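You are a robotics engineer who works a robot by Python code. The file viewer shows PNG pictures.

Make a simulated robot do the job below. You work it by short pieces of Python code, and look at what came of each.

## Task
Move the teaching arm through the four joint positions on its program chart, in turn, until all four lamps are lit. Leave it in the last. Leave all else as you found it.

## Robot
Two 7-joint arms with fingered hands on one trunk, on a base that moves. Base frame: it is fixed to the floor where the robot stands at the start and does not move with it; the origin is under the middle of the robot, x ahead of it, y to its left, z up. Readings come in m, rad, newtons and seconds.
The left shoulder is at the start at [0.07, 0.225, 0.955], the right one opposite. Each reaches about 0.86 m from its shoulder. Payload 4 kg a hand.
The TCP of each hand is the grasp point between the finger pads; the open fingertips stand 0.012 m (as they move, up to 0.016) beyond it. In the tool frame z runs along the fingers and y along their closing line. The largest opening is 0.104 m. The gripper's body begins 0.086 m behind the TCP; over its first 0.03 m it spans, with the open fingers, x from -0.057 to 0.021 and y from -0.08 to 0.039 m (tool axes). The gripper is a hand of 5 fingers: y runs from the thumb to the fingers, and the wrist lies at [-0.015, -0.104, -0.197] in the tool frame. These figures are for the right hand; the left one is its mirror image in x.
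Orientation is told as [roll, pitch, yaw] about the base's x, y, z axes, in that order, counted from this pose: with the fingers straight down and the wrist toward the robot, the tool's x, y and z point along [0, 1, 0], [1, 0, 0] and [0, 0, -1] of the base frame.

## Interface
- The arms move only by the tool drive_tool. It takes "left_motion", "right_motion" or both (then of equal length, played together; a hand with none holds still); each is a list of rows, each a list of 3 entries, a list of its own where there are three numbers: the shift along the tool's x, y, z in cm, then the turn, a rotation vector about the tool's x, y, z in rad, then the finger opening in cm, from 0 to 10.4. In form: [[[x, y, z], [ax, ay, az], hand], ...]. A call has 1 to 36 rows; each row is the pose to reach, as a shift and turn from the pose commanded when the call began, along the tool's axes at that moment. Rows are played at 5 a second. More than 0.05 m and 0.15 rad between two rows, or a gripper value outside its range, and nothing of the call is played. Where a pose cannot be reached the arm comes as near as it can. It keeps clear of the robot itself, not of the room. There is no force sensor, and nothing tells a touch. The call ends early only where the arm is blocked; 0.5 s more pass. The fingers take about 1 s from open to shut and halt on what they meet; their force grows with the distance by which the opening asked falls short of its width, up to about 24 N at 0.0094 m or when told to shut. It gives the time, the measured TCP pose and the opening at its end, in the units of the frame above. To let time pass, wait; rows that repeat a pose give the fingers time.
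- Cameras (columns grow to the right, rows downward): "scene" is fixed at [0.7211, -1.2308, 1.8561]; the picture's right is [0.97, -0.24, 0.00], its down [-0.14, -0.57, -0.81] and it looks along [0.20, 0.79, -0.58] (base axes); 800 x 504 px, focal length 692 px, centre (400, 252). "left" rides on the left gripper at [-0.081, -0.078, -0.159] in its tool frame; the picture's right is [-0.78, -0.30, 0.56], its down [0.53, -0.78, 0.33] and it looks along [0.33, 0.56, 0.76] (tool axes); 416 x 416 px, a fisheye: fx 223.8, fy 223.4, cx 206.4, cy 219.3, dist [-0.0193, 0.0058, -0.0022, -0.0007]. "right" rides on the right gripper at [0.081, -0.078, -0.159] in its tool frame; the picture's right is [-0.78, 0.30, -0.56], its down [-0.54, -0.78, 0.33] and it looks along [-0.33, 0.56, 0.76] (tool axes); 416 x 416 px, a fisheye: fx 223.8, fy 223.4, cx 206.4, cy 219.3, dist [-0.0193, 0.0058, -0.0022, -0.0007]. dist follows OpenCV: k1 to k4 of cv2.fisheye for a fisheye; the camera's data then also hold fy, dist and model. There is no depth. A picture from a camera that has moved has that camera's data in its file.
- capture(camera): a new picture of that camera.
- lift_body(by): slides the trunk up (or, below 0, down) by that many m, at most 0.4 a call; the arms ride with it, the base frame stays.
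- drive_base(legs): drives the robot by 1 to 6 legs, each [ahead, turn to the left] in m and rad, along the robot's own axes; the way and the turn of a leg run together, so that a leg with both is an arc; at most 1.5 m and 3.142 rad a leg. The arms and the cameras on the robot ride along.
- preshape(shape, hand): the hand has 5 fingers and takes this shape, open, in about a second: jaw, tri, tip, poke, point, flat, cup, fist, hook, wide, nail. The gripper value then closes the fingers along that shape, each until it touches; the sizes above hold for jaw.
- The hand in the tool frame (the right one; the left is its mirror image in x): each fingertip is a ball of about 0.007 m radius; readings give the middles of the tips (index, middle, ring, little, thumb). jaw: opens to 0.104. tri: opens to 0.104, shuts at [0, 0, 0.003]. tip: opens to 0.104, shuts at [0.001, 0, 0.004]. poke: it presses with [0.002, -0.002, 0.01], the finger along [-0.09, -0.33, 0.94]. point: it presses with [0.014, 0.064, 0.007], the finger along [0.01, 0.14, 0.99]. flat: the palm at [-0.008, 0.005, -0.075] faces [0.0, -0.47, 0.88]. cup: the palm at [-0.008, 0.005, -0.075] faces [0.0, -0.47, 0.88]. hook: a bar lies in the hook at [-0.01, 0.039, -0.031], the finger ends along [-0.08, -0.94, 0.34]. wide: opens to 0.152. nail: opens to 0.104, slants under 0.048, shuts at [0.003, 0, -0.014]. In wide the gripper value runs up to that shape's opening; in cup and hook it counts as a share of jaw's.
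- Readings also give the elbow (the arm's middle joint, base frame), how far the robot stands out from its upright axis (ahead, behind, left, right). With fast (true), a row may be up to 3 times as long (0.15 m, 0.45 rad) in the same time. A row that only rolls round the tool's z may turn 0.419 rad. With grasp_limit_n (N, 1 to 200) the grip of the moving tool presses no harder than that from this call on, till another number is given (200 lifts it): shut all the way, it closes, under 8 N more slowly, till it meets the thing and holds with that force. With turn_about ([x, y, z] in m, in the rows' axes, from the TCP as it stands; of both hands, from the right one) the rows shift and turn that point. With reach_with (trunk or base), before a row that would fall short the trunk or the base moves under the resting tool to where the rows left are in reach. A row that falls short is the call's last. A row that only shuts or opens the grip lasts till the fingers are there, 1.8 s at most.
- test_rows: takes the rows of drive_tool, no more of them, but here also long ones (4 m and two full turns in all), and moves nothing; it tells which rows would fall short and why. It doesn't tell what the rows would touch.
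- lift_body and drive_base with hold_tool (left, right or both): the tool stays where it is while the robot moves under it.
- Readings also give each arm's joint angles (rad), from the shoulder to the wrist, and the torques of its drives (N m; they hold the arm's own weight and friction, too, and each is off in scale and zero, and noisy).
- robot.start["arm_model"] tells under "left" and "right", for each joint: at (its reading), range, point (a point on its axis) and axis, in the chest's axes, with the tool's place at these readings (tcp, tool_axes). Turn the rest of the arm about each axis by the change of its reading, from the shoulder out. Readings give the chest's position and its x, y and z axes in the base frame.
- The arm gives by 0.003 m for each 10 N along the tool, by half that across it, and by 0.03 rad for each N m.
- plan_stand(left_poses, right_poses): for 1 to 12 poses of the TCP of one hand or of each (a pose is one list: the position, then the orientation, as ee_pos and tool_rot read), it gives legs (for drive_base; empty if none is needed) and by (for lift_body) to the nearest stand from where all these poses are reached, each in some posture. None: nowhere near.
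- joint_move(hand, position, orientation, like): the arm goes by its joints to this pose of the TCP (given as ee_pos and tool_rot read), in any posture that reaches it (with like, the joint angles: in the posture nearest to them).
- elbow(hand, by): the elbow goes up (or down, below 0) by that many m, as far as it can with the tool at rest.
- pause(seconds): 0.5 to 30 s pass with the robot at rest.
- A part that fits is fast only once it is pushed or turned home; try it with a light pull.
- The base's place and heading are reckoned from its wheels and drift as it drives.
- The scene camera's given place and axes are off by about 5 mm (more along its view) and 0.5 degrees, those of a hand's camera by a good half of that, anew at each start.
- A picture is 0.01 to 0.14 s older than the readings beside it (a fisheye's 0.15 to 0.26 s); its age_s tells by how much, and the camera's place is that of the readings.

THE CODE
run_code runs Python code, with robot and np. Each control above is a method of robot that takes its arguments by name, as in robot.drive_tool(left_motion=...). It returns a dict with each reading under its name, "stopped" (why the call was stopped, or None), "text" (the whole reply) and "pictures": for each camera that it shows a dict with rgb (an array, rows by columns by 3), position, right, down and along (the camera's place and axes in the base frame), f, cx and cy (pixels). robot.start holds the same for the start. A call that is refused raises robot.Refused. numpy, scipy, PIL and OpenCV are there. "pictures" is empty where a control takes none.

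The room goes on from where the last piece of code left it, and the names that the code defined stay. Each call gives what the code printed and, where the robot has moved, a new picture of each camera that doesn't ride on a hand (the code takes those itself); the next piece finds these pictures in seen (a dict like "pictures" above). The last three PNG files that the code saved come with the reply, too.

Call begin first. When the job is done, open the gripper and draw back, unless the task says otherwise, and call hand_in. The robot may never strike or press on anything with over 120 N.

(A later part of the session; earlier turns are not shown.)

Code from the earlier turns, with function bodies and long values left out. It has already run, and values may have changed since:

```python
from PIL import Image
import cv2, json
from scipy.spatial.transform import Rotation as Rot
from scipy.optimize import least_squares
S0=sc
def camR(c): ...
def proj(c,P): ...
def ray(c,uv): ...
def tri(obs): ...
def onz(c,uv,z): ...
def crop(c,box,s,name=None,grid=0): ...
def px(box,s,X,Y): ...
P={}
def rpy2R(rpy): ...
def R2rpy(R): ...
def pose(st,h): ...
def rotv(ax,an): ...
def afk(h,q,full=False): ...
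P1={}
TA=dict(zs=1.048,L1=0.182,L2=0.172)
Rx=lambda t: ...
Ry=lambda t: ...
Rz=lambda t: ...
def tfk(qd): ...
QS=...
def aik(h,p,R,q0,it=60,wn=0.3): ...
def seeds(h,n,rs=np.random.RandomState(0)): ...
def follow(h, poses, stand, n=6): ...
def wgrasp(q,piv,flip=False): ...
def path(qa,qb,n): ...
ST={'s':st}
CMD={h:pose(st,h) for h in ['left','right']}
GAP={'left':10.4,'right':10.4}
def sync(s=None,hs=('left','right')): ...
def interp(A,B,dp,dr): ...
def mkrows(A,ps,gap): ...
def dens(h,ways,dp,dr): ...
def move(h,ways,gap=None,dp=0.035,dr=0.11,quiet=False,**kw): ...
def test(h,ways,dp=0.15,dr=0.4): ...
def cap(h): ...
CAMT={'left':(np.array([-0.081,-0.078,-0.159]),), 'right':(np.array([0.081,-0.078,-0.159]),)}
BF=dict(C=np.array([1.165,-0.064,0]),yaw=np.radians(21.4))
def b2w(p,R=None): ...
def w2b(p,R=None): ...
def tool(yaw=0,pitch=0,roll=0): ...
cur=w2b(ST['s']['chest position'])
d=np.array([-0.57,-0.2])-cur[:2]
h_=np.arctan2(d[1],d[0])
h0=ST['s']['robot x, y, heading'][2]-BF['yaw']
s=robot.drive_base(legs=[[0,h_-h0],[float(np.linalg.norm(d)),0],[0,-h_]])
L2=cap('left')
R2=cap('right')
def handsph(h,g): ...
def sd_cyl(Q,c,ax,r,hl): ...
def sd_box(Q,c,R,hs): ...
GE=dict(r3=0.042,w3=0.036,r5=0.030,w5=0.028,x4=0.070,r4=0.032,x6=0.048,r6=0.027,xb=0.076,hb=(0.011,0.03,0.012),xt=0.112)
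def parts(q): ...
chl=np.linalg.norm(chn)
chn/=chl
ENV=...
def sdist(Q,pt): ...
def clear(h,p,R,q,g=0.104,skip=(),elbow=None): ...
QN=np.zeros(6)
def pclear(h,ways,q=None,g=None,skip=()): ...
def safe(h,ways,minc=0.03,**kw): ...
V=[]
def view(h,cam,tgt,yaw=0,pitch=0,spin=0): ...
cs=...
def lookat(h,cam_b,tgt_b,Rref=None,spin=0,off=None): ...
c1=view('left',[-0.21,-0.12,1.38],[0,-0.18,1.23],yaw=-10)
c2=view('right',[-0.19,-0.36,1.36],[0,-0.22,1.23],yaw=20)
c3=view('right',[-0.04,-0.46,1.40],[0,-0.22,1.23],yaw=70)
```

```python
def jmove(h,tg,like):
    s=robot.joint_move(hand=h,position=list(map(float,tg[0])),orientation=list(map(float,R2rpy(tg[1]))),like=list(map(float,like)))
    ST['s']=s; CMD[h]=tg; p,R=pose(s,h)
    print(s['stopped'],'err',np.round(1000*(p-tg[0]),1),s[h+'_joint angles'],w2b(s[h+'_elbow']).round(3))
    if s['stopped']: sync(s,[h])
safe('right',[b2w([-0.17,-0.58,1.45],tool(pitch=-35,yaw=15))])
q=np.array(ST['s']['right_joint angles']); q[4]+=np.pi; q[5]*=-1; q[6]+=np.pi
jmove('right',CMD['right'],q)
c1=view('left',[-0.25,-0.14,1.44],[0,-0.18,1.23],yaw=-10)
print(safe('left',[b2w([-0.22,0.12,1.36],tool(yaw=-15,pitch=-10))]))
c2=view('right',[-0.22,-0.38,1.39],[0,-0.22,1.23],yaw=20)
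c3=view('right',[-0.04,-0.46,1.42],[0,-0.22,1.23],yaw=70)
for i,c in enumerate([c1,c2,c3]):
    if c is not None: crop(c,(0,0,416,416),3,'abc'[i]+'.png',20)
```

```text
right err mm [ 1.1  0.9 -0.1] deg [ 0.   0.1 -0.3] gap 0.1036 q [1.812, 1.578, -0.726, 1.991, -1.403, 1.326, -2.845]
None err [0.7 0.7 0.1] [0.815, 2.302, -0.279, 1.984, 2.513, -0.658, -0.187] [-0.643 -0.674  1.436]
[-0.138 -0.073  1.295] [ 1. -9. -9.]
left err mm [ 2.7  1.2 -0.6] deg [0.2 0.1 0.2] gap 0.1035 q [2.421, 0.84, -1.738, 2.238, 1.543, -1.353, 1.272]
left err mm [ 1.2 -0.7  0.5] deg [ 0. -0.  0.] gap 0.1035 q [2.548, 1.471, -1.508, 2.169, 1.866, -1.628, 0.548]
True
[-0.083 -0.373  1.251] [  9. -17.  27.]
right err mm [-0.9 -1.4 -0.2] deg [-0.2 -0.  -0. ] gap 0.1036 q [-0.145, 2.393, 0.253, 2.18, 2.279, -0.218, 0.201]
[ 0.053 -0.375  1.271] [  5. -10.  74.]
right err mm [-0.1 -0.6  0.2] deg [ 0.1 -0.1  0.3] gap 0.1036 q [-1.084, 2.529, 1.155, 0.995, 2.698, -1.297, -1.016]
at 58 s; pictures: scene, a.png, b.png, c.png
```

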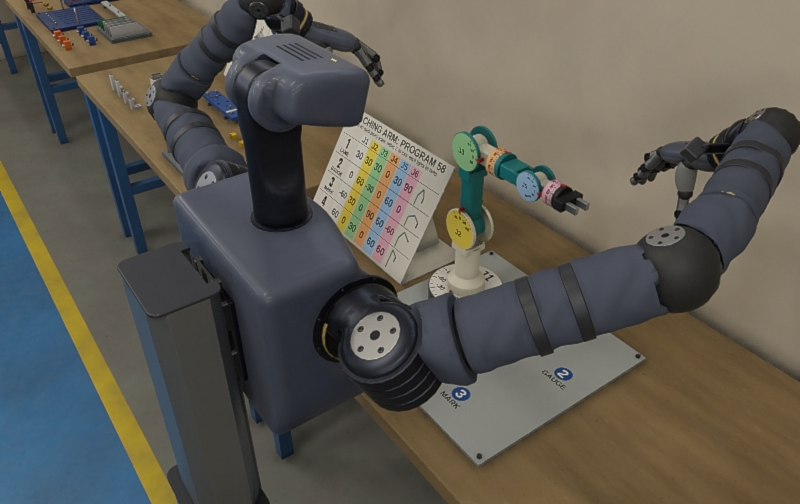

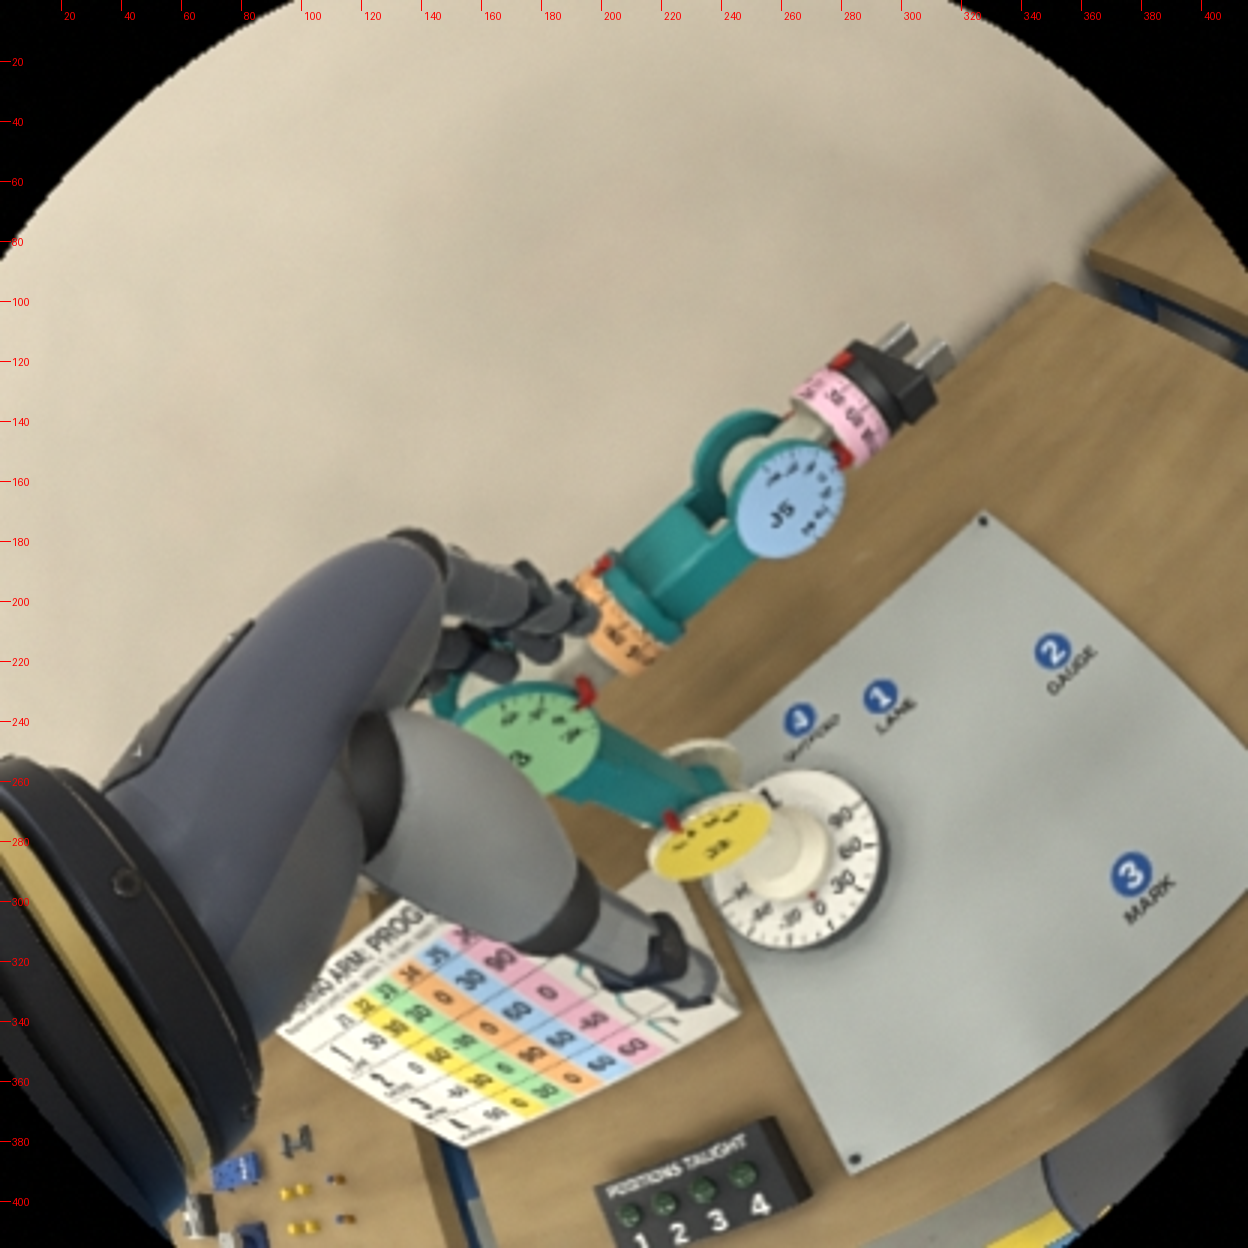

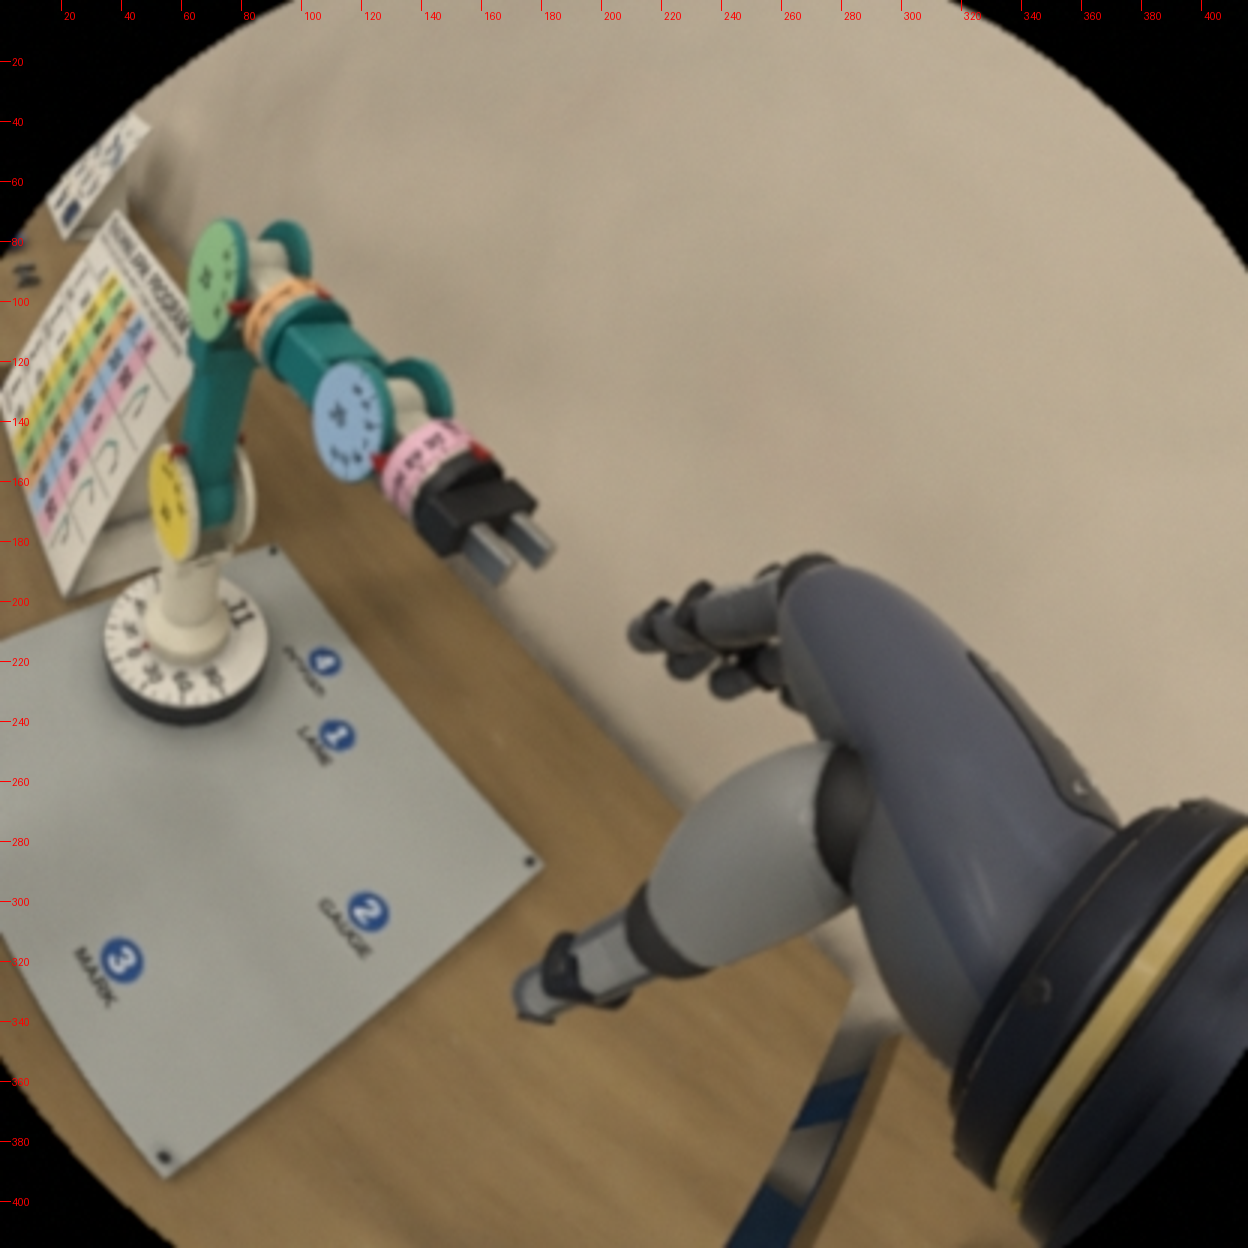

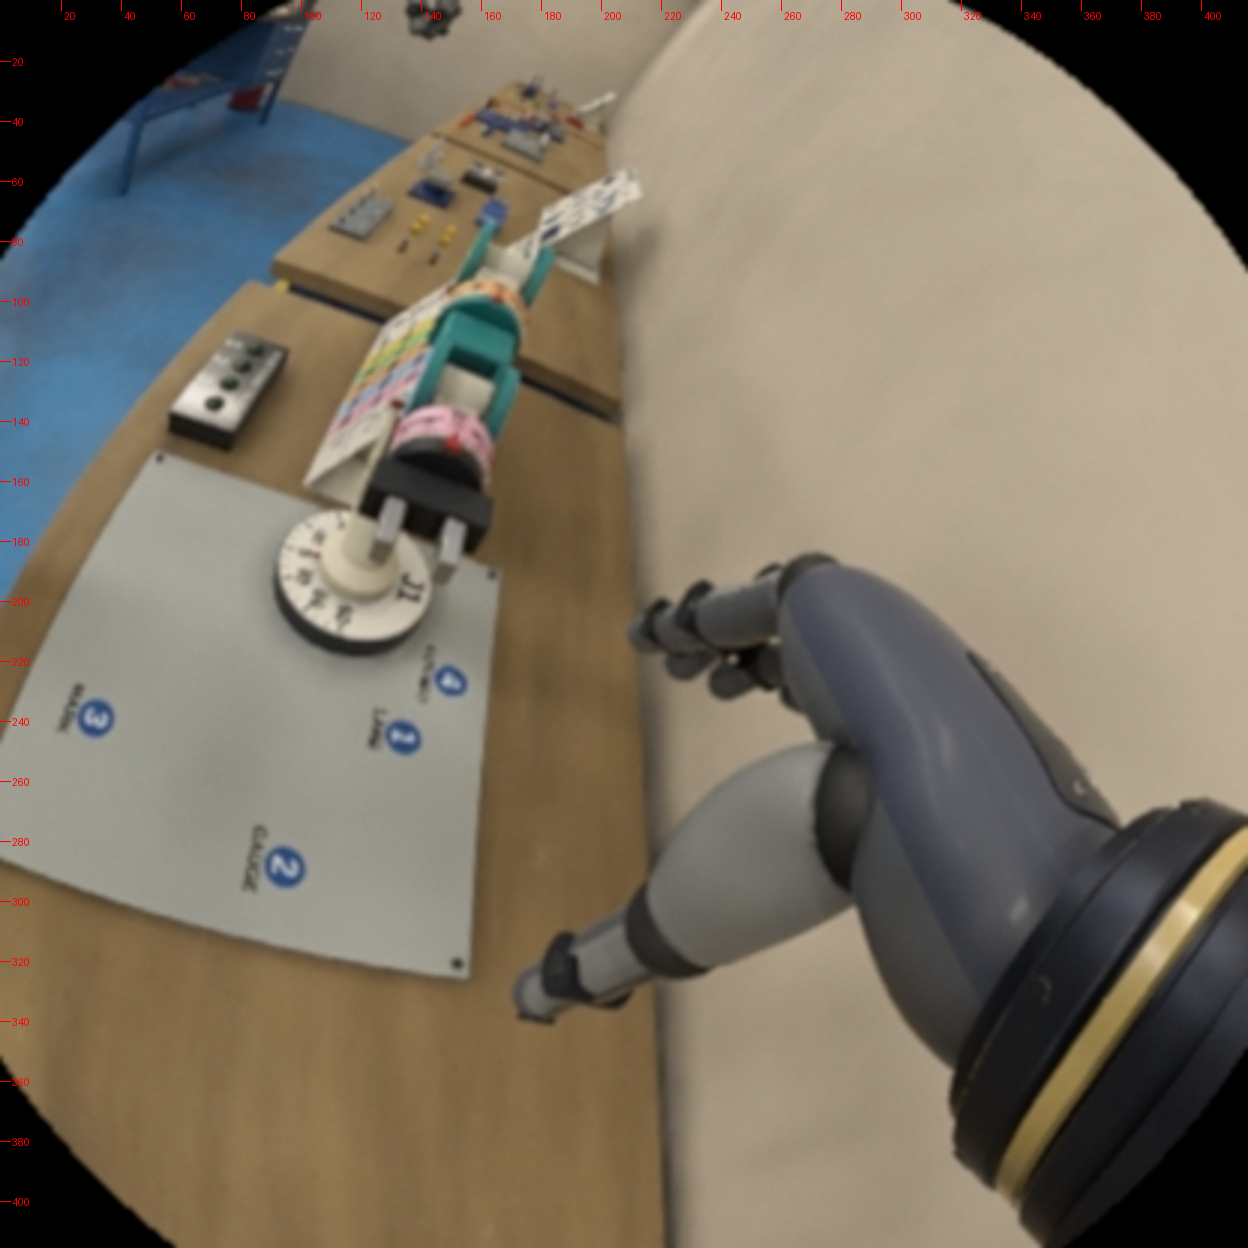

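```python
L2['h']='left'; R2['h']='right'; S0['h']='scene'
views=[V[0],V[1],V[2],V[3],V[4],V[5],L2,R2,S0]
o3=lambda d:{k:px((0,0),3,*v) for k,v in d.items()}
OB=[o3(dict(fr=(1089,251),nl=(1149,785),m2=(1177,326),m1=(1031,351))),
    o3(dict(fr=(773,516),nr=(1119,693),nl=(810,1111),m2=(859,610),m1=(707,686),m4=(636,724),m3=(983,778))),
    o3(dict(nr=(899,575),nl=(943,979),fl=(538,982),m2=(679,646),m3=(855,688),m1=(605,774))),
    o3(dict(fr=(983,521),nl=(855,1159),m2=(1052,651),m1=(880,696),m4=(799,719),m3=(1131,874))),
    o3(dict(fl=(273,551),fr=(530,861),nr=(164,1157),m4=(325,662),m1=(337,735),m2=(368,913),m3=(122,961))),
    o3(dict(nl=(160,458),fl=(492,574),fr=(457,964),m4=(451,681),m1=(403,738),m2=(285,867),m3=(95,718))),
    {k:px((0,0),2,*v) for k,v in dict(fr=(773,468),fl=(592,642),m1=(726,570),m2=(820,528)).items()},
    {k:px((0,0),2,v[0]-832,v[1]) for k,v in dict(fr=(971,589),m2=(885,621),m1=(861,523),m4=(852,482)).items()},
    dict(nl=np.array([344,319.5]),fr=np.array([637.5,355.5]),nr=np.array([478.5,455.5]),fl=px((410,110),5.5,447,789),m3=np.array([460,393.5]),m2=np.array([562.5,373.5]),m1=px((410,110),5.5,717,1135),m4=px((410,110),5.5,652,1001))]
def refine(c,k,uv):
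    im=c['rgb'].astype(float); u,v=int(round(uv[0])),int(round(uv[1]))
    n=12 if k[0]=='m' else 3
    if u-n<0 or v-n<0 or u+n>=im.shape[1] or v+n>=im.shape[0]: return uv
    w=im[v-n:v+n+1,u-n:u+n+1]
    if k[0]=='m':
        W_=cv2.resize(w,None,fx=6,fy=6,interpolation=cv2.INTER_CUBIC); b=W_[...,2]-W_[...,0]; b-=np.median(b)
        m=(b>0.45*np.percentile(b,98)).astype(np.uint8); nn,lab,stt,cen=cv2.connectedComponentsWithStats(m)
        good=[i for i in range(1,nn) if np.linalg.norm(cen[i]-(n+.5)*6)<36]
        ys,xs=np.nonzero(np.isin(lab,good))
        if len(xs)<20: return uv
        M=cv2.moments(cv2.convexHull(np.c_[xs,ys].astype(np.int32))); out=np.array([u-n+(M['m10']/M['m00']+.5)/6-.5,v-n+(M['m01']/M['m00']+.5)/6-.5])
    else:
        g=w.mean(2); t=np.maximum(0,(g.min()+0.5*(np.median(g)-g.min()))-g); yy,xx=np.mgrid[-n:n+1,-n:n+1]
        out=np.array([u+(t*xx).sum()/t.sum(),v+(t*yy).sum()/t.sum()])
    return out if np.linalg.norm(out-uv)<2 else uv
OB=[{k:refine(c,k,uv) for k,uv in o.items()} for c,o in zip(views,OB)]
CAL={h:np.zeros(6) for h in ['left','right','scene']}
def cal(c,x=None):
    x=CAL[c['h']] if x is None else x
    R=camR(c).T; d=dict(c); d['position']=np.array(c['position'])+R@x[:3]; R=R@Rot.from_rotvec(x[3:]).as_matrix()
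    d['right'],d['down'],d['along']=R.T; return d
names=['nl','fr','fl','nr','m1','m2','m3','m4']
x0=np.r_[np.zeros(18),np.concatenate([P1[n if n[0]=='m' else 'screw_'+n][:2] for n in names]),0.856,0.857]
def res(x):
    cl={'left':x[:6],'right':x[6:12],'scene':x[12:18]}; pt={n:np.r_[x[18+2*i:20+2*i],x[-2] if n[0]=='m' else x[-1]] for i,n in enumerate(names)}
    r_=[]
    for c,o in zip(views,OB):
        cc=cal(c,cl[c['h']])
        for k,uv in o.items(): r_+=list((proj(cc,pt[k])[0]-uv)/0.4)
    r_+=list(x[:12]/np.tile([.003]*3+[.005]*3,2))+list(x[12:18]/np.array([.015]*3+[.012]*3))
    return np.array(r_)
sol=least_squares(res,x0,loss='soft_l1'); x=sol.x
CAL={'left':x[:6],'right':x[6:12],'scene':x[12:18]}; PT={n:np.r_[x[18+2*i:20+2*i],x[-2] if n[0]=='m' else x[-1]] for i,n in enumerate(names)}
print({k:v.round(4) for k,v in CAL.items()}); print({k:v.round(4) for k,v in PT.items()})
for c,o in zip(views,OB): print(c['h'],{k:(proj(cal(c),PT[k])[0]-uv).round(1).tolist() for k,uv in o.items()})
for a_,b_ in [('nl','fl'),('nr','fr'),('nr','nl'),('fr','fl')]:
    d=PT[b_]-PT[a_]; print(np.linalg.norm(d),np.degrees(np.arctan2(d[1],d[0])))
print(w2b(onz(cal(V[5]),(207,140),0.85)),w2b(onz(cal(V[5]),(222,415),0.85)))
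```

```text
{'left': array([ 0.0036,  0.0004,  0.0046, -0.0017,  0.0056,  0.0015]), 'right': array([-0.0005, -0.0018,  0.0031, -0.0002, -0.    ,  0.0097]), 'scene': array([-0.0034, -0.002 ,  0.0078,  0.0043, -0.0032,  0.0037])}
{'nl': array([ 0.8732, -0.0847,  0.8621]), 'fr': array([ 1.4326, -0.3429,  0.8621]), 'fl': array([1.2692, 0.073 , 0.8621]), 'nr': array([ 1.0372, -0.4991,  0.8621]), 'm1': array([ 1.2915, -0.1773,  0.8599]), 'm2': array([ 1.2658, -0.3498,  0.8599]), 'm3': array([ 1.0525, -0.3503,  0.8599]), 'm4': array([ 1.3001, -0.0903,  0.8599])}
left {'fr': [0.2, 0.3], 'nl': [-0.1, -0.0], 'm2': [0.2, 0.2], 'm1': [-0.1, 0.1]}
left {'fr': [0.0, 0.1], 'nr': [-0.2, -0.0], 'nl': [-0.1, 0.1], 'm2': [-0.2, 0.2], 'm1': [-0.1, 0.3], 'm4': [0.1, 0.2], 'm3': [-0.3, 0.1]}
left {'nr': [0.0, -0.2], 'nl': [0.0, -0.0], 'fl': [-0.3, 0.3], 'm2': [0.2, -0.1], 'm3': [-0.0, -0.1], 'm1': [0.0, -0.1]}
left {'fr': [0.1, -0.3], 'nl': [-0.1, -0.2], 'm2': [0.1, -0.0], 'm1': [0.2, 0.0], 'm4': [0.1, -0.0], 'm3': [-0.1, -0.1]}
right {'fl': [0.0, 1.1], 'fr': [-0.2, 0.4], 'nr': [-0.1, 0.3], 'm4': [-0.1, 0.1], 'm1': [-0.0, -0.0], 'm2': [0.1, -0.0], 'm3': [-0.2, 0.2]}
right {'nl': [-0.5, 0.0], 'fl': [-0.9, 1.0], 'fr': [0.5, -0.1], 'm4': [0.2, -0.1], 'm1': [0.2, -0.2], 'm2': [0.1, -0.2], 'm3': [-0.1, 0.0]}
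left {'fr': [-0.0, -0.1], 'fl': [-0.0, 0.0], 'm1': [0.2, -0.1], 'm2': [0.4, -0.5]}
right {'fr': [-0.0, -0.2], 'm2': [0.2, -0.6], 'm1': [0.3, -0.3], 'm4': [0.0, -0.3]}
scene {'nl': [-0.0, 0.1], 'fr': [0.0, -0.1], 'nr': [-0.0, -0.2], 'fl': [-0.1, -0.4], 'm3': [0.1, 0.0], 'm2': [-0.1, 0.1], 'm1': [0.0, 0.3], 'm4': [0.1, 0.1]}
0.42622266154420974 21.71753251486332
0.425204971605763 21.55656053021368
0.44570497427805406 111.57997033520493
0.4469031823041079 111.4496489612151
[0.35290703 0.58172002 0.85      ] [ 0.35958328 -0.64145733  0.85      ]
at 58 s; pictures: none, as the robot has not moved
```

```python
from PIL import ImageDraw
BF['yaw']=np.radians(21.57)
def circ(c,ax,r,n=48):
    u=np.cross(ax,[0.3,0.5,0.81]); u/=np.linalg.norm(u); v=np.cross(ax,u); t=np.linspace(0,2*np.pi,n+1)
    return c+r*(np.outer(np.cos(t),u)+np.outer(np.sin(t),v))
def B2W(Q): return BF['C']+np.asarray(Q)@Rz(BF['yaw']).T
def wire(q,only=None):
    Ls=[]
    for pt in parts(q):
        if only and pt[0] not in only: continue
        if pt[1]=='c':
            for s_ in (-1,1): Ls.append(circ(pt[2]+s_*pt[5]*pt[3],pt[3],pt[4]))
        else:
            c,R,hs=pt[2:]
            for i in range(3):
                for s1 in(-1,1):
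                    for s2 in (-1,1):
                        e=np.zeros((2,3)); e[:,i]=[-1,1]; e[:,(i+1)%3]=s1; e[:,(i+2)%3]=s2; Ls.append(c+(e*hs)@R.T)
    return Ls
def overlay(c,q,name=None,s=None,only=('base','J2','J3','J4','J5','J6','block','tips'),focus=None,box=None,col=(255,0,255)):
    cc=cal(c); Ls=[proj(cc,B2W(l_)) for l_ in wire(q,only)]
    if box is None:
        A=np.vstack(Ls if focus is None else [proj(cc,B2W(l_)) for l_ in wire(q,focus)]); H,W_=c['rgb'].shape[:2]
        box=(int(max(0,A[:,0].min()-12)),int(max(0,A[:,1].min()-12)),int(min(W_,A[:,0].max()+12)),int(min(H,A[:,1].max()+12)))
    if s is None: s=int(max(2,min(1000/(box[2]-box[0]),1000/(box[3]-box[1]))))
    im=crop(c,box,s,None,10 if s>5 else 20); d=ImageDraw.Draw(im)
    for l_ in Ls: d.line([tuple(p) for p in (l_-box[:2]+.5)*s],fill=col,width=1)
    if name: im.save(name)
    return im
def side(ims,name):
    H=max(i.height for i in ims); o=Image.new('RGB',(sum(i.width for i in ims),H)); x=0
    for i in ims: o.paste(i,(x,0)); x+=i.width
    o.save(name)
def dialpts(c,kind,seed):
    s=4; im=cv2.resize(c['rgb'],None,fx=s,fy=s,interpolation=cv2.INTER_CUBIC); lab=cv2.cvtColor(im,cv2.COLOR_RGB2LAB).astype(float)
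    u,v=((np.array(seed)+.5)*s).astype(int); ref=np.median(lab[v-14:v+14,u-14:u+14].reshape(-1,3),0)
    d=np.linalg.norm((lab-ref)*[0.45,1,1],axis=2); m=(d<{'J2':26,'J3':19,'J5':15}[kind]).astype(np.uint8)
    m=cv2.morphologyEx(m,cv2.MORPH_OPEN,np.ones((3,3)))
    n,lb,stt,cen=cv2.connectedComponentsWithStats(m); ids=lb[v-14:v+14,u-14:u+14].ravel(); ids=ids[ids>0]
    if len(ids)==0: return None
    k=np.bincount(ids).argmax(); ys,xs=np.nonzero(lb==k); hull=cv2.convexHull(np.c_[xs,ys].astype(np.int32))[:,0]
    return (hull+.5)/s-.5
DO=[]
for i,ks in [(0,['J2']),(1,['J5']),(3,['J2','J5']),(4,['J2','J3','J5']),(6,['J2','J3','J5']),(8,['J2','J3','J5'])]:
    for k in ks:
        c=cal(views[i]); DO.append((i,k,dialpts(views[i],k,proj(c,P1[k]+[-0.004,0,0.003])[0])))
for k in ['J2','J3','J5']:
    def rs(x):
        r_=[]; n=Rz(BF['yaw']+x[4])[:,0]
        for i,kk,pp in DO:
            if kk!=k: continue
            c=cal(views[i])
            for uv in pp:
                p,d=ray(c,uv); t=(x[:3]-p)@n/(d@n); r_.append((np.linalg.norm(p+t*d-x[:3])-x[3])/t*c['f'])
        return np.r_[r_,x[4]*100]
    so=least_squares(rs,np.r_[P1[k],0.035,0],loss='soft_l1',f_scale=0.5); print(k,w2b(so.x[:3]).round(4),so.x[3:].round(4),np.std(so.fun).round(2))
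print({k:w2b(v).round(4) for k,v in PT.items()})
overlay(views[4],QN,'a.png',focus=['J4','J5','tips']); overlay(views[5],QN,'b.png',focus=['J3','J5','tips','base']); overlay(views[3],QN,'c.png',focus=['J4','J5','tips'])
```

```text
J2 [-3.8900e-02 -1.0000e-04  1.0513e+00] [0.0429 0.0043] 0.47
J3 [-3.6500e-02 -2.0000e-04  1.2311e+00] [0.0384 0.0259] 0.51
J5 [-0.0324 -0.1707  1.2311] [0.0273 0.0038] 0.42
{'nl': array([-0.2789,  0.088 ,  0.8621]), 'fr': array([ 0.1463, -0.3578,  0.8621]), 'fl': array([0.1473, 0.0891, 0.8621]), 'nr': array([-0.2789, -0.3577,  0.8621]), 'm1': array([ 0.0759, -0.1519,  0.8599]), 'm2': array([-0.0114, -0.3028,  0.8599]), 'm3': array([-0.2098, -0.2249,  0.8599]), 'm4': array([ 0.116 , -0.0742,  0.8599])}
at 58 s; pictures: a.png, b.png, c.png
```

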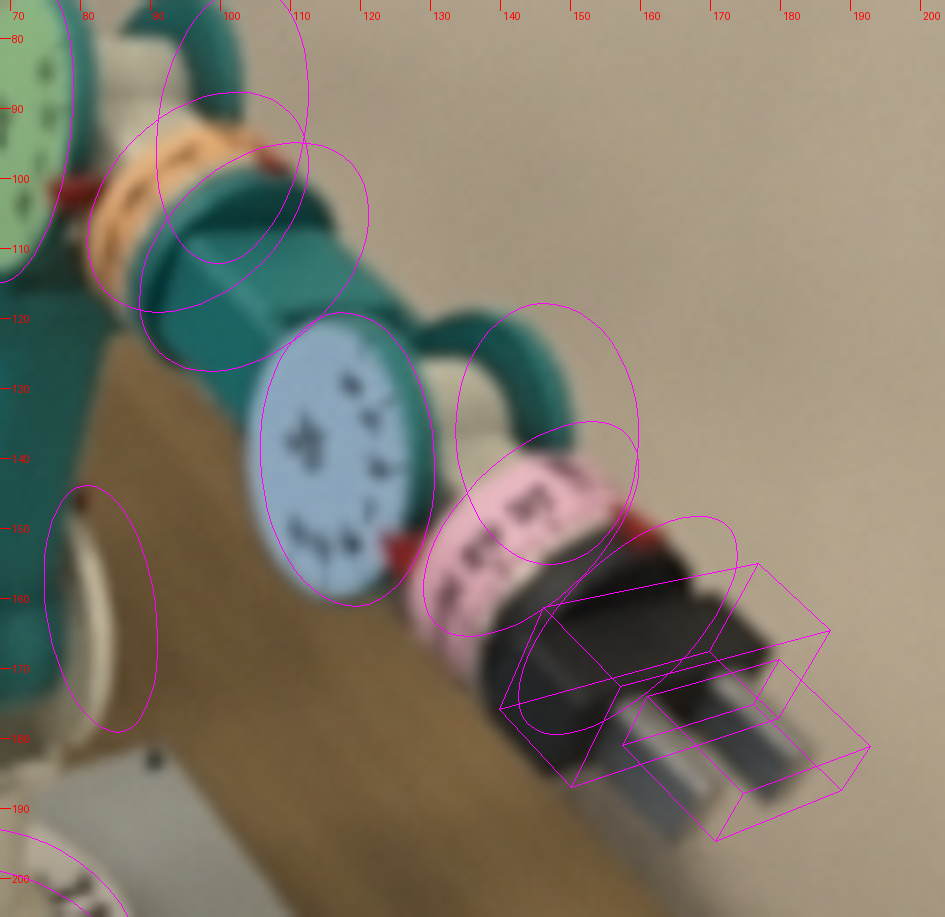

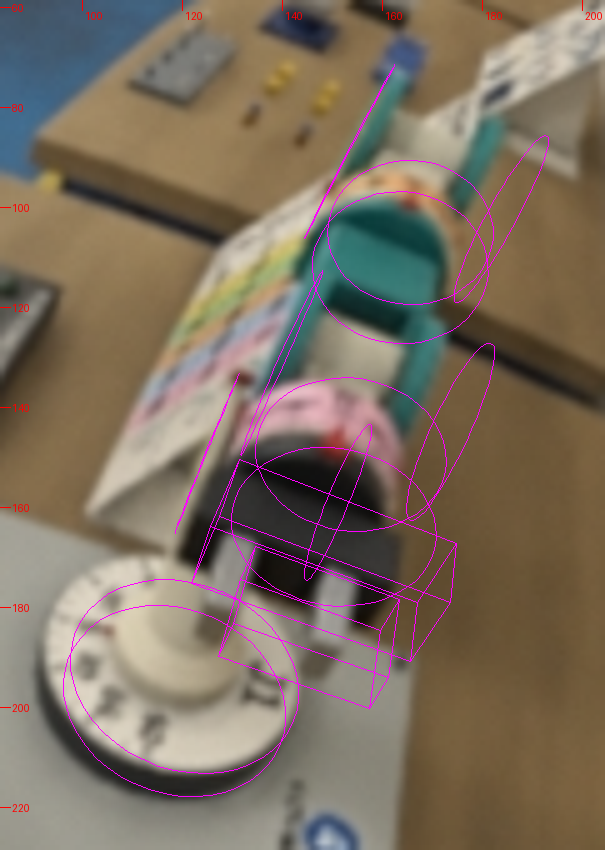

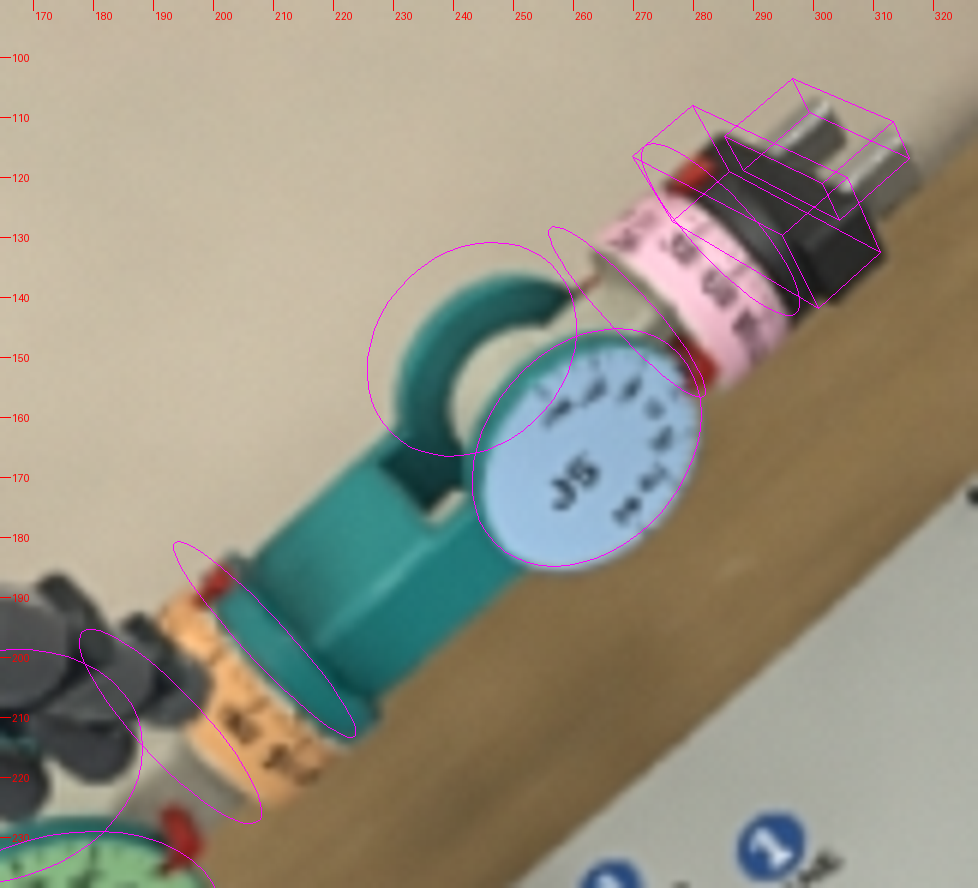

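```python
BF['C']=b2w([-0.0114,0,0]); TA.update(zs=1.0512,L1=0.18,L2=0.17)
GE.update(r3=0.040,w3=0.025,r5=0.028,w5=0.021,x4=0.068,r4=0.029,x6=0.050,r6=0.0245,xb=0.075,hb=(0.010,0.027,0.011),xt=0.110)
def parts(q):
    F=tfk(q); S,R1_=F[1]; R2_=F[2][1]; E,R3_=F[3]; W,R4_=F[4]; R5_=F[5][1]; R6_=F[6][1]; ez=np.array([0,0,1.]); g=GE
    return [('base','c',np.array([0,0,0.874]),ez,0.075,0.014),('col','c',np.array([0,0,0.95]),ez,0.035,0.07),
     ('J2','c',S,R1_[:,1],0.044,0.0275),('upper','b',(S+E)/2,R2_,np.array([0.018,0.022,0.09])),('J3','c',E,R3_[:,1],g['r3'],g['w3']),
     ('fore','b',E+R3_[:,0]*0.04,R3_,np.array([0.03,0.016,0.016])),('J4','c',E+R3_[:,0]*g['x4'],R3_[:,0],g['r4'],0.016),
     ('fore2','b',W-R4_[:,0]*0.055,R4_,np.array([0.035,0.02,0.014])),('J5','c',W,R4_[:,1],g['r5'],g['w5']),
     ('J6','c',W+R5_[:,0]*g['x6'],R5_[:,0],g['r6'],0.015),('block','b',W+R6_[:,0]*g['xb'],R6_,np.array(g['hb'])),
     ('tips','b',W+R6_[:,0]*(g['xt']-0.013),R6_,np.array([0.013,0.017,0.006]))]
ENV[0]=('table','b',np.array([0,-0.2,0.7]),np.eye(3),np.array([0.37,1.5,0.16]))
ENV[2]=('chart','b',np.array([-0.016,0.33,0.987]),)+ENV[2][3:]
overlay(views[4],QN,'a.png',focus=['J4','J5','tips']); overlay(views[5],QN,'b.png',focus=['J3','J5','tips','base']); overlay(views[8],QN,'c.png',focus=['J3','J2','tips'])
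```

```text
at 58 s; pictures: a.png, b.png, c.png
```

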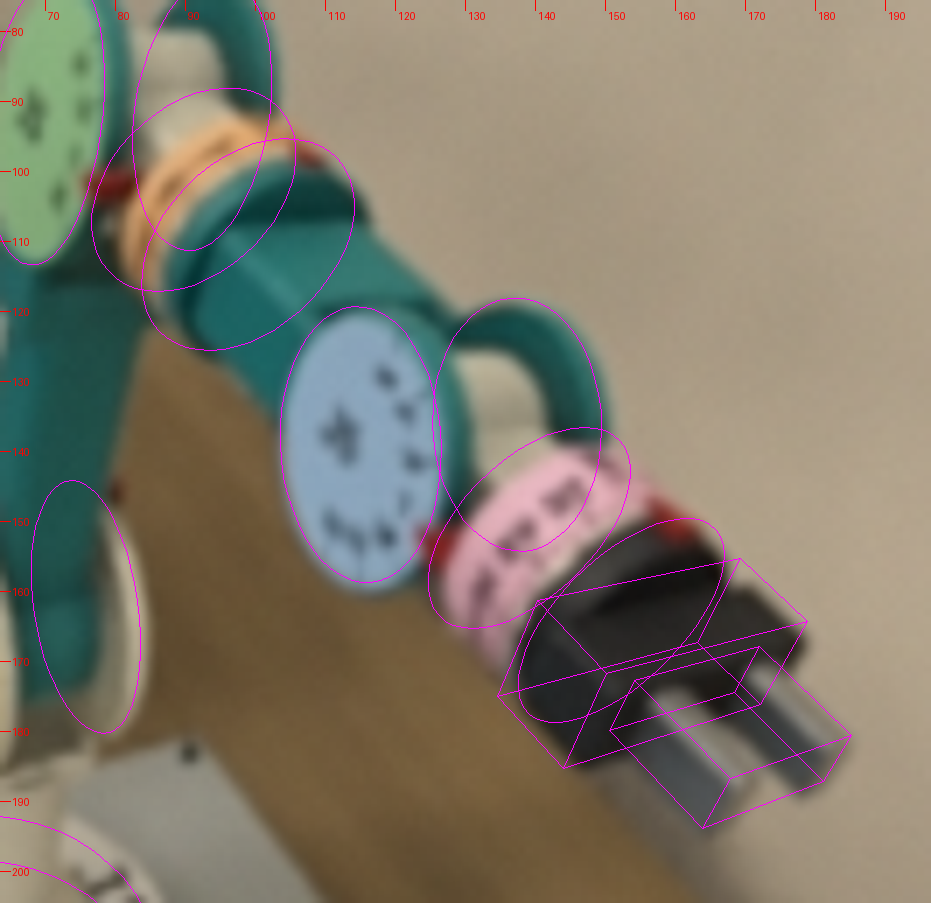

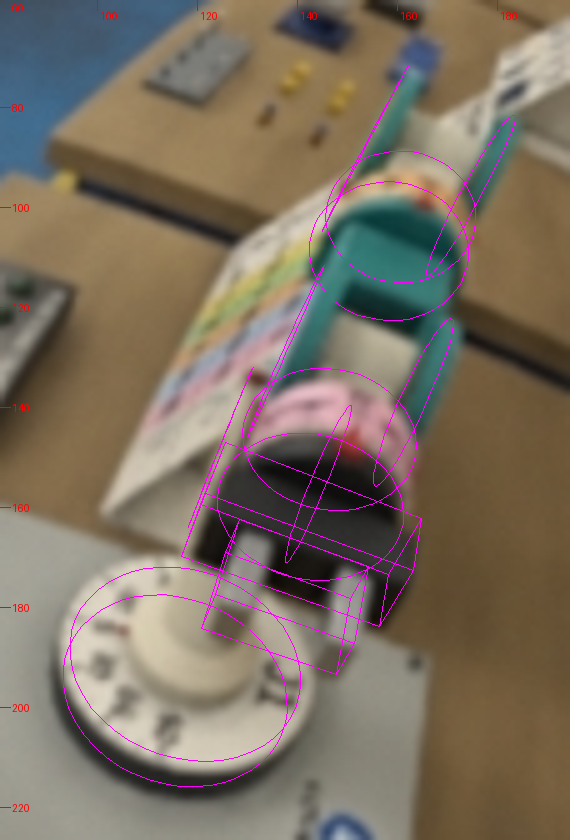

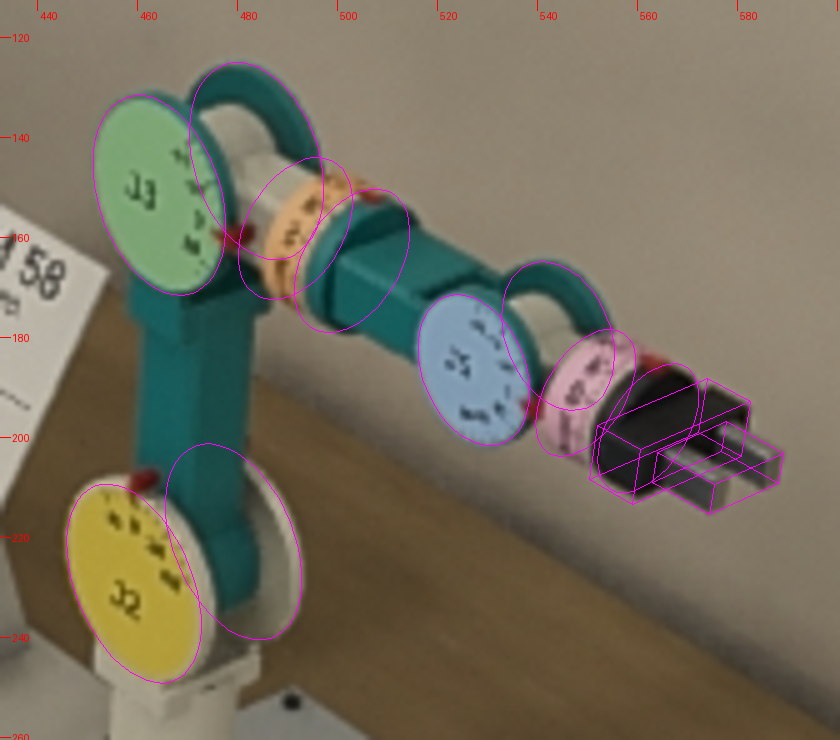

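```python
GE.update(hb=(0.0095,0.025,0.010),xb=0.0755,r6=0.0235,x6=0.052,r4=0.027,x4=0.07)
G0=np.array([[-1,0,0],[0,1,0],[0,0,-1]],float).T
def bgrasp(q,piv=0,side=0,flip=False,x=0.076,back=0):
    W,R6_=tfk(q)[6]; R=R6_@Rx(np.radians(side))@Ry(np.radians(piv))@G0
    if flip: R=R@Rz(np.pi)
    return W+R6_[:,0]*x-back*R[:,2],R
def wgrasp(q,piv=0,flip=False,back=0,dx=0):
    W,R4_=tfk(q)[4]; R=R4_@Ry(np.radians(piv))@G0
    if flip: R=R@Rz(np.pi)
    return W-back*R[:,2]+dx*R[:,0],R
def stand():
    s=ST['s']; c=w2b(s['chest position']); ax=s['chest axes'][0]; return (*c,np.arctan2(ax[1],ax[0])-BF['yaw'])
def elb(h,q,sd=None):
    sd=stand() if sd is None else sd
    return np.array(sd[:3])+Rz(sd[3])@afk(h,q,True)[2][3]
qa=QS[0]; qb=np.array([0,0,0,0,0,90.]); qc=np.array([0,0,0,0,30,90.])
qq=path(qa,qb,7)+path(qb,qc,3)[1:]
ps=[bgrasp(qa,back=0.1)]+[bgrasp(q) for q in qq]+[bgrasp(qc,back=0.08)]
b=follow('right',ps,stand(),12); print(b[0]); print(b[1].round(2))
print([clear('right',*bgrasp(q),q,0.05,skip=('block','tips','J6'),elbow=elb('right',j)) for q,j in zip(qq,b[1][1:])])
print(clear('right',*bgrasp(qa),qa,0.09))
print(ST['s']['right_joint angles'],stand())
```

```text
0.25485422301923744
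[[ 1.93  0.37 -1.27  1.53  1.3  -1.75  1.09]
 [ 1.85  0.46 -1.45  1.73  1.24 -1.58  1.25]
 [ 1.89  0.51 -1.55  1.94  1.   -1.51  1.44]
 [ 1.88  0.53 -1.64  2.11  0.67 -1.54  1.63]
 [ 1.81  0.52 -1.73  2.22  0.29 -1.64  1.74]
 [ 1.66  0.51 -1.78  2.24 -0.14 -1.75  1.73]
 [ 1.26  0.53 -1.59  2.18 -0.71 -1.64  1.53]
 [ 1.08  0.53 -1.54  2.05 -1.13 -1.53  1.6 ]
 [ 0.85  0.41 -1.36  1.96 -1.27 -1.53  1.74]
 [ 0.67  0.26 -1.19  1.87 -1.38 -1.52  1.91]
 [ 0.47  0.24 -1.19  2.08 -1.57 -1.51  1.76]]
[(0.0265, 'J6', 22), (0.0265, 'J6', 22), (0.0265, 'J6', 22), (0.0265, 'J6', 22), (0.0265, 'J6', 22), (0.0265, 'J6', 22), (0.0265, 'J6', 22), (0.0265, 'J6', 22), (0.0265, 'J6', 22)]
(0.02, 'block', 0)
[-1.084, 2.529, 1.155, 0.995, 2.698, -1.297, -1.016] (np.float64(-0.5615378426879122), np.float64(-0.19588442617043675), np.float64(1.2751), np.float64(-0.0004918799146156894))
at 58 s; pictures: none, as the robot has not moved
```

```python
if safe('right',[b2w([-0.15,-0.58,1.45],tool(pitch=-25,yaw=15))]):
    jmove('right',b2w([-0.15,-0.5,1.42],tool(pitch=-10,yaw=0)),[1.8,0.7,-1.1,1.7,1.4,-1.6,0.9])
    pre=b2w(*bgrasp(qa,back=0.1))
    safe('right',[pre],gap=8.5)
    test('right',[b2w(*x) for x in ps[1:]],dr=0.5)
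    c=cap('right'); c['h']='right'; overlay(c,QN,'a.png',box=(0,60,300,360))
```

```text
right err mm [ 1.8  0.9 -0.9] deg [ 0.1 -0.   0.1] gap 0.1036 q [0.063, 1.724, 0.93, 1.855, 1.845, -1.381, 0.253]
Traceback (most recent call last):
  File "code21", line 3, in <module>
    jmove('right',b2w([-0.15,-0.5,1.42],tool(pitch=-10,yaw=0)),[1.8,0.7,-1.1,1.7,1.4,-1.6,0.9])
    ~~~~~^^^^^^^^^^^^^^^^^^^^^^^^^^^^^^^^^^^^^^^^^^^^^^^^^^^^^^^^^^^^^^^^^^^^^^^^^^^^^^^^^^^^^^
  File "code16", line 3, in jmove
    s=robot.joint_move(hand=h,position=list(map(float,tg[0])),orientation=list(map(float,R2rpy(tg[1]))),like=list(map(float,like)))
Refused: it found no way there; nothing moved
at 61 s; pictures: scene
```

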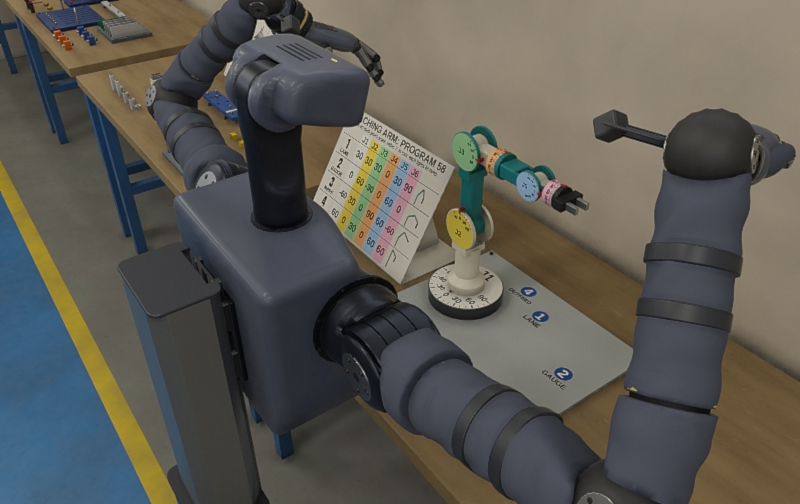

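```python
for like in [[1.8,1.5,-0.75,1.86,1.8,-1.38,0.25],[1.5,1.4,-0.5,1.86,1.7,-1.4,0.4]]:
    try:
        jmove('right',CMD['right'],like); break
    except robot.Refused as e: print(e)
pre=b2w(*bgrasp(qa,back=0.1))
test('right',[pre]+[b2w(*x) for x in ps[1:]],dr=0.5)
```

```text
None err [-1.1  1.5  0.3] [0.628, 2.276, -0.089, 1.85, 2.461, -0.871, -0.12] [-0.602 -0.672  1.461]
13 right hand would fall short: row 3, 4, 5, 6, 7, 8, 9, 10, 11, 12, 13 (row 3: joint 2 at its end (1 is at the shoulder); short by 0.056 m and 0.07 rad; another posture of the arm reaches the last pose; with reach_with the robot looks for a place from which the rows are in reach)
right fingertips at the last pose, as now bent (base frame): [[1.178, -0.338, 1.246], [1.185, -0.352, 1.239], [1.186, -0.367, 1.23], [1.173, -0.385, 1.221], [1.158, -0.289, 1.142]]
at 64 s; pictures: scene
```

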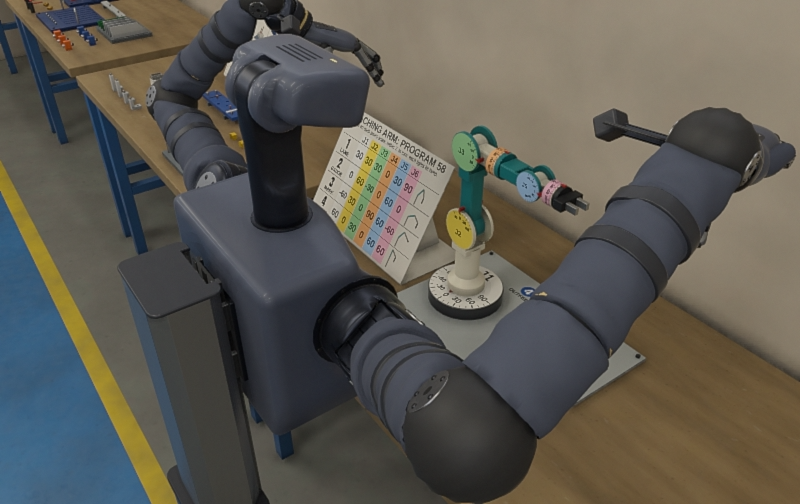

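```python
def jpath(h,q1,q0=None,n=15):
    sd=stand(); q0=np.array(ST['s'][h+'_joint angles']) if q0 is None else q0
    out=[]
    for u in np.linspace(0,1,n):
        q=q0+(q1-q0)*u; p,R=afk(h,q); out.append((np.array(sd[:3])+Rz(sd[3])@p,Rz(sd[3])@R,elb(h,q)))
    A,B=out[0][0],out[-1][0]; Pp=np.array([o[0] for o in out]); d=B-A
    t=np.clip((Pp-A)@d/max(d@d,1e-9),0,1); dev=np.linalg.norm(Pp-A-np.outer(t,d),axis=1).max(); sink=min(A[2],B[2])-Pp[:,2].min()
    return round(dev,3),round(sink,3),min([clear(h,o[0],o[1],QN,elbow=o[2]) for o in out],key=lambda t:t[0])
def ikb(h,pb,Rb,q0,wn=0.3):
    sd=stand(); Rc=Rz(sd[3]); return aik(h,Rc.T@(pb-np.array(sd[:3])),Rc.T@Rb,q0,wn=wn)
for pb,Rb in [([-0.15,-0.58,1.45],tool(pitch=-25,yaw=15)),([-0.05,-0.58,1.40],tool(pitch=-50,yaw=15)),([-0.0,-0.6,1.35],tool(pitch=-70,yaw=0)),([-0.1,-0.6,1.3],tool(pitch=-70,yaw=10)),([-0.05,-0.62,1.25],tool(pitch=-60,yaw=10))]:
    for q0 in [[1.8,0.9,-1.0,1.7,1.4,-1.3,0.6],[0.9,1.0,-0.2,1.7,1.4,-1.0,0.6]]:
        q,e=ikb('right',np.array(pb),Rb,q0,wn=0.05); print(pb,q.round(2),round(e,4),jpath('right',q))
```

```text
[-0.15, -0.58, 1.45] [ 1.94  1.4  -0.8   1.85  1.7  -1.59  0.3 ] 0.0 (np.float64(0.07), np.float64(0.04), (0.3676, 'tips', 0))
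[-0.15, -0.58, 1.45] [ 1.57  1.24 -0.28  1.85  1.57 -1.78  0.31] 0.0 (np.float64(0.054), np.float64(0.033), (0.3676, 'tips', 0))
[-0.05, -0.58, 1.4] [ 1.49  1.66 -0.9   2.04  1.52 -0.6   0.31] 0.0001 (np.float64(0.071), np.float64(0.008), (0.3305, 'tips', 20))
[-0.05, -0.58, 1.4] [ 0.39  1.35  0.4   2.04  1.39 -0.89  0.26] 0.0 (np.float64(0.022), np.float64(0.0), (0.3172, 'tips', 0))
[-0.0, -0.6, 1.35] [ 1.45  1.65 -1.3   2.17 -0.29 -0.54  1.84] 0.0 (np.float64(0.166), np.float64(0.014), (0.279, 'tips', 39))
[-0.0, -0.6, 1.35] [ 0.18  1.07  0.31  2.17  0.39 -0.58  0.75] 0.0003 (np.float64(0.015), np.float64(0.0), (0.2262, 'table', 47))
[-0.1, -0.6, 1.3] [ 2.26  2.1  -2.03  2.33  0.15 -0.1   1.24] 0.0001 (np.float64(0.188), np.float64(0.0), (0.3184, 'table', 44))
[-0.1, -0.6, 1.3] [-0.29  0.78  0.85  2.33  1.26 -0.48 -0.06] 0.0 (np.float64(0.113), np.float64(0.0), (0.2102, 'table', 47))
[-0.05, -0.62, 1.25] [ 2.17  1.93 -2.08  2.16  0.22 -0.1   1.2 ] 0.0001 (np.float64(0.184), np.float64(0.0), (0.326, 'table', 44))
[-0.05, -0.62, 1.25] [-0.26  0.91  0.7   2.16  1.24 -0.49 -0.06] 0.0 (np.float64(0.09), np.float64(0.0), (0.2223, 'table', 47))
at 64 s; pictures: none, as the robot has not moved
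```

```python
s=robot.elbow(hand='right',by=-0.3); ST['s']=s; print(s['stopped'],s['right_joint angles'],w2b(s['right_elbow']),1000*(pose(s,'right')[0]-CMD['right'][0]))
test('right',[pre]+[b2w(*x) for x in ps[1:]],dr=0.5)
```

```text
None [-0.731, 1.705, 1.815, 1.848, 1.763, -1.508, 0.278] [-0.45438085 -0.74546714  1.3254    ] [-0.73283597  1.31880296  0.        ]
13 right hand would fall short: row 3, 4, 5, 6, 7, 8, 9, 10, 11, 12, 13 (row 3: joint 2 at its end (1 is at the shoulder); short by 0.057 m and 0.07 rad; another posture of the arm reaches the last pose; with reach_with the robot looks for a place from which the rows are in reach)
right fingertips at the last pose, as now bent (base frame): [[1.178, -0.338, 1.246], [1.185, -0.352, 1.239], [1.186, -0.367, 1.23], [1.173, -0.385, 1.221], [1.158, -0.289, 1.142]]
at 67 s; pictures: scene
```

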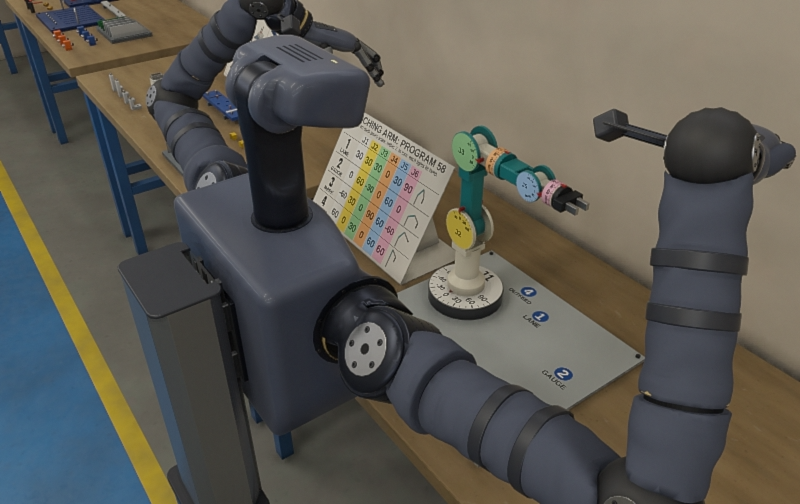

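```python
for pb,Rb in [([0.08,-0.6,1.35],tool(pitch=-60,yaw=0)),([0.05,-0.6,1.42],tool(pitch=-30,yaw=0)),([0.1,-0.62,1.3],tool(pitch=-80,yaw=0))]:
    q,e=ikb('right',np.array(pb),Rb,[0.9,0.8,-0.2,1.5,1.4,-1.0,0.6],wn=0.05); print(pb,q.round(2),round(e,4),jpath('right',q))
    try:
        jmove('right',b2w(pb,Rb),q)
        if ST['s']['right_joint angles'][1]<1.5: break
    except robot.Refused as e: print(e)
test('right',[pre]+[b2w(*x) for x in ps[1:]],dr=0.5)
```

```text
[0.08, -0.6, 1.35] [ 0.72  1.07 -0.17  1.89  0.58 -0.7   0.58] 0.0 (np.float64(0.15), np.float64(0.009), (0.2309, 'wall', 5))
None err [-1.5 -0.2 -0.7] [-0.457, 1.857, 0.538, 1.897, -0.047, -0.482, 1.864] [-0.429 -0.737  1.361]
[0.05, -0.6, 1.42] [ 1.52  0.98 -0.55  1.57  1.02 -1.46  0.3 ] 0.0 (np.float64(0.229), np.float64(0.009), (0.232, 'wall', 5))
it found no way there; nothing moved
[0.1, -0.62, 1.3] [ 0.43  0.73  0.09  1.77  0.35 -0.17  0.38] 0.0005 (np.float64(0.118), np.float64(0.016), (0.1483, 'table', 47))
it found no way there; nothing moved
13 right hand would fall short: row 3, 4, 5, 6, 7, 8, 9, 10, 11, 12, 13 (row 3: joint 2 at its end (1 is at the shoulder); short by 0.056 m and 0.157 rad; another posture of the arm reaches the last pose; with reach_with the robot looks for a place from which the rows are in reach)
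right fingertips at the last pose, as now bent (base frame): [[1.178, -0.338, 1.246], [1.185, -0.352, 1.239], [1.186, -0.367, 1.23], [1.173, -0.385, 1.221], [1.158, -0.289, 1.142]]
at 70 s; pictures: scene
```

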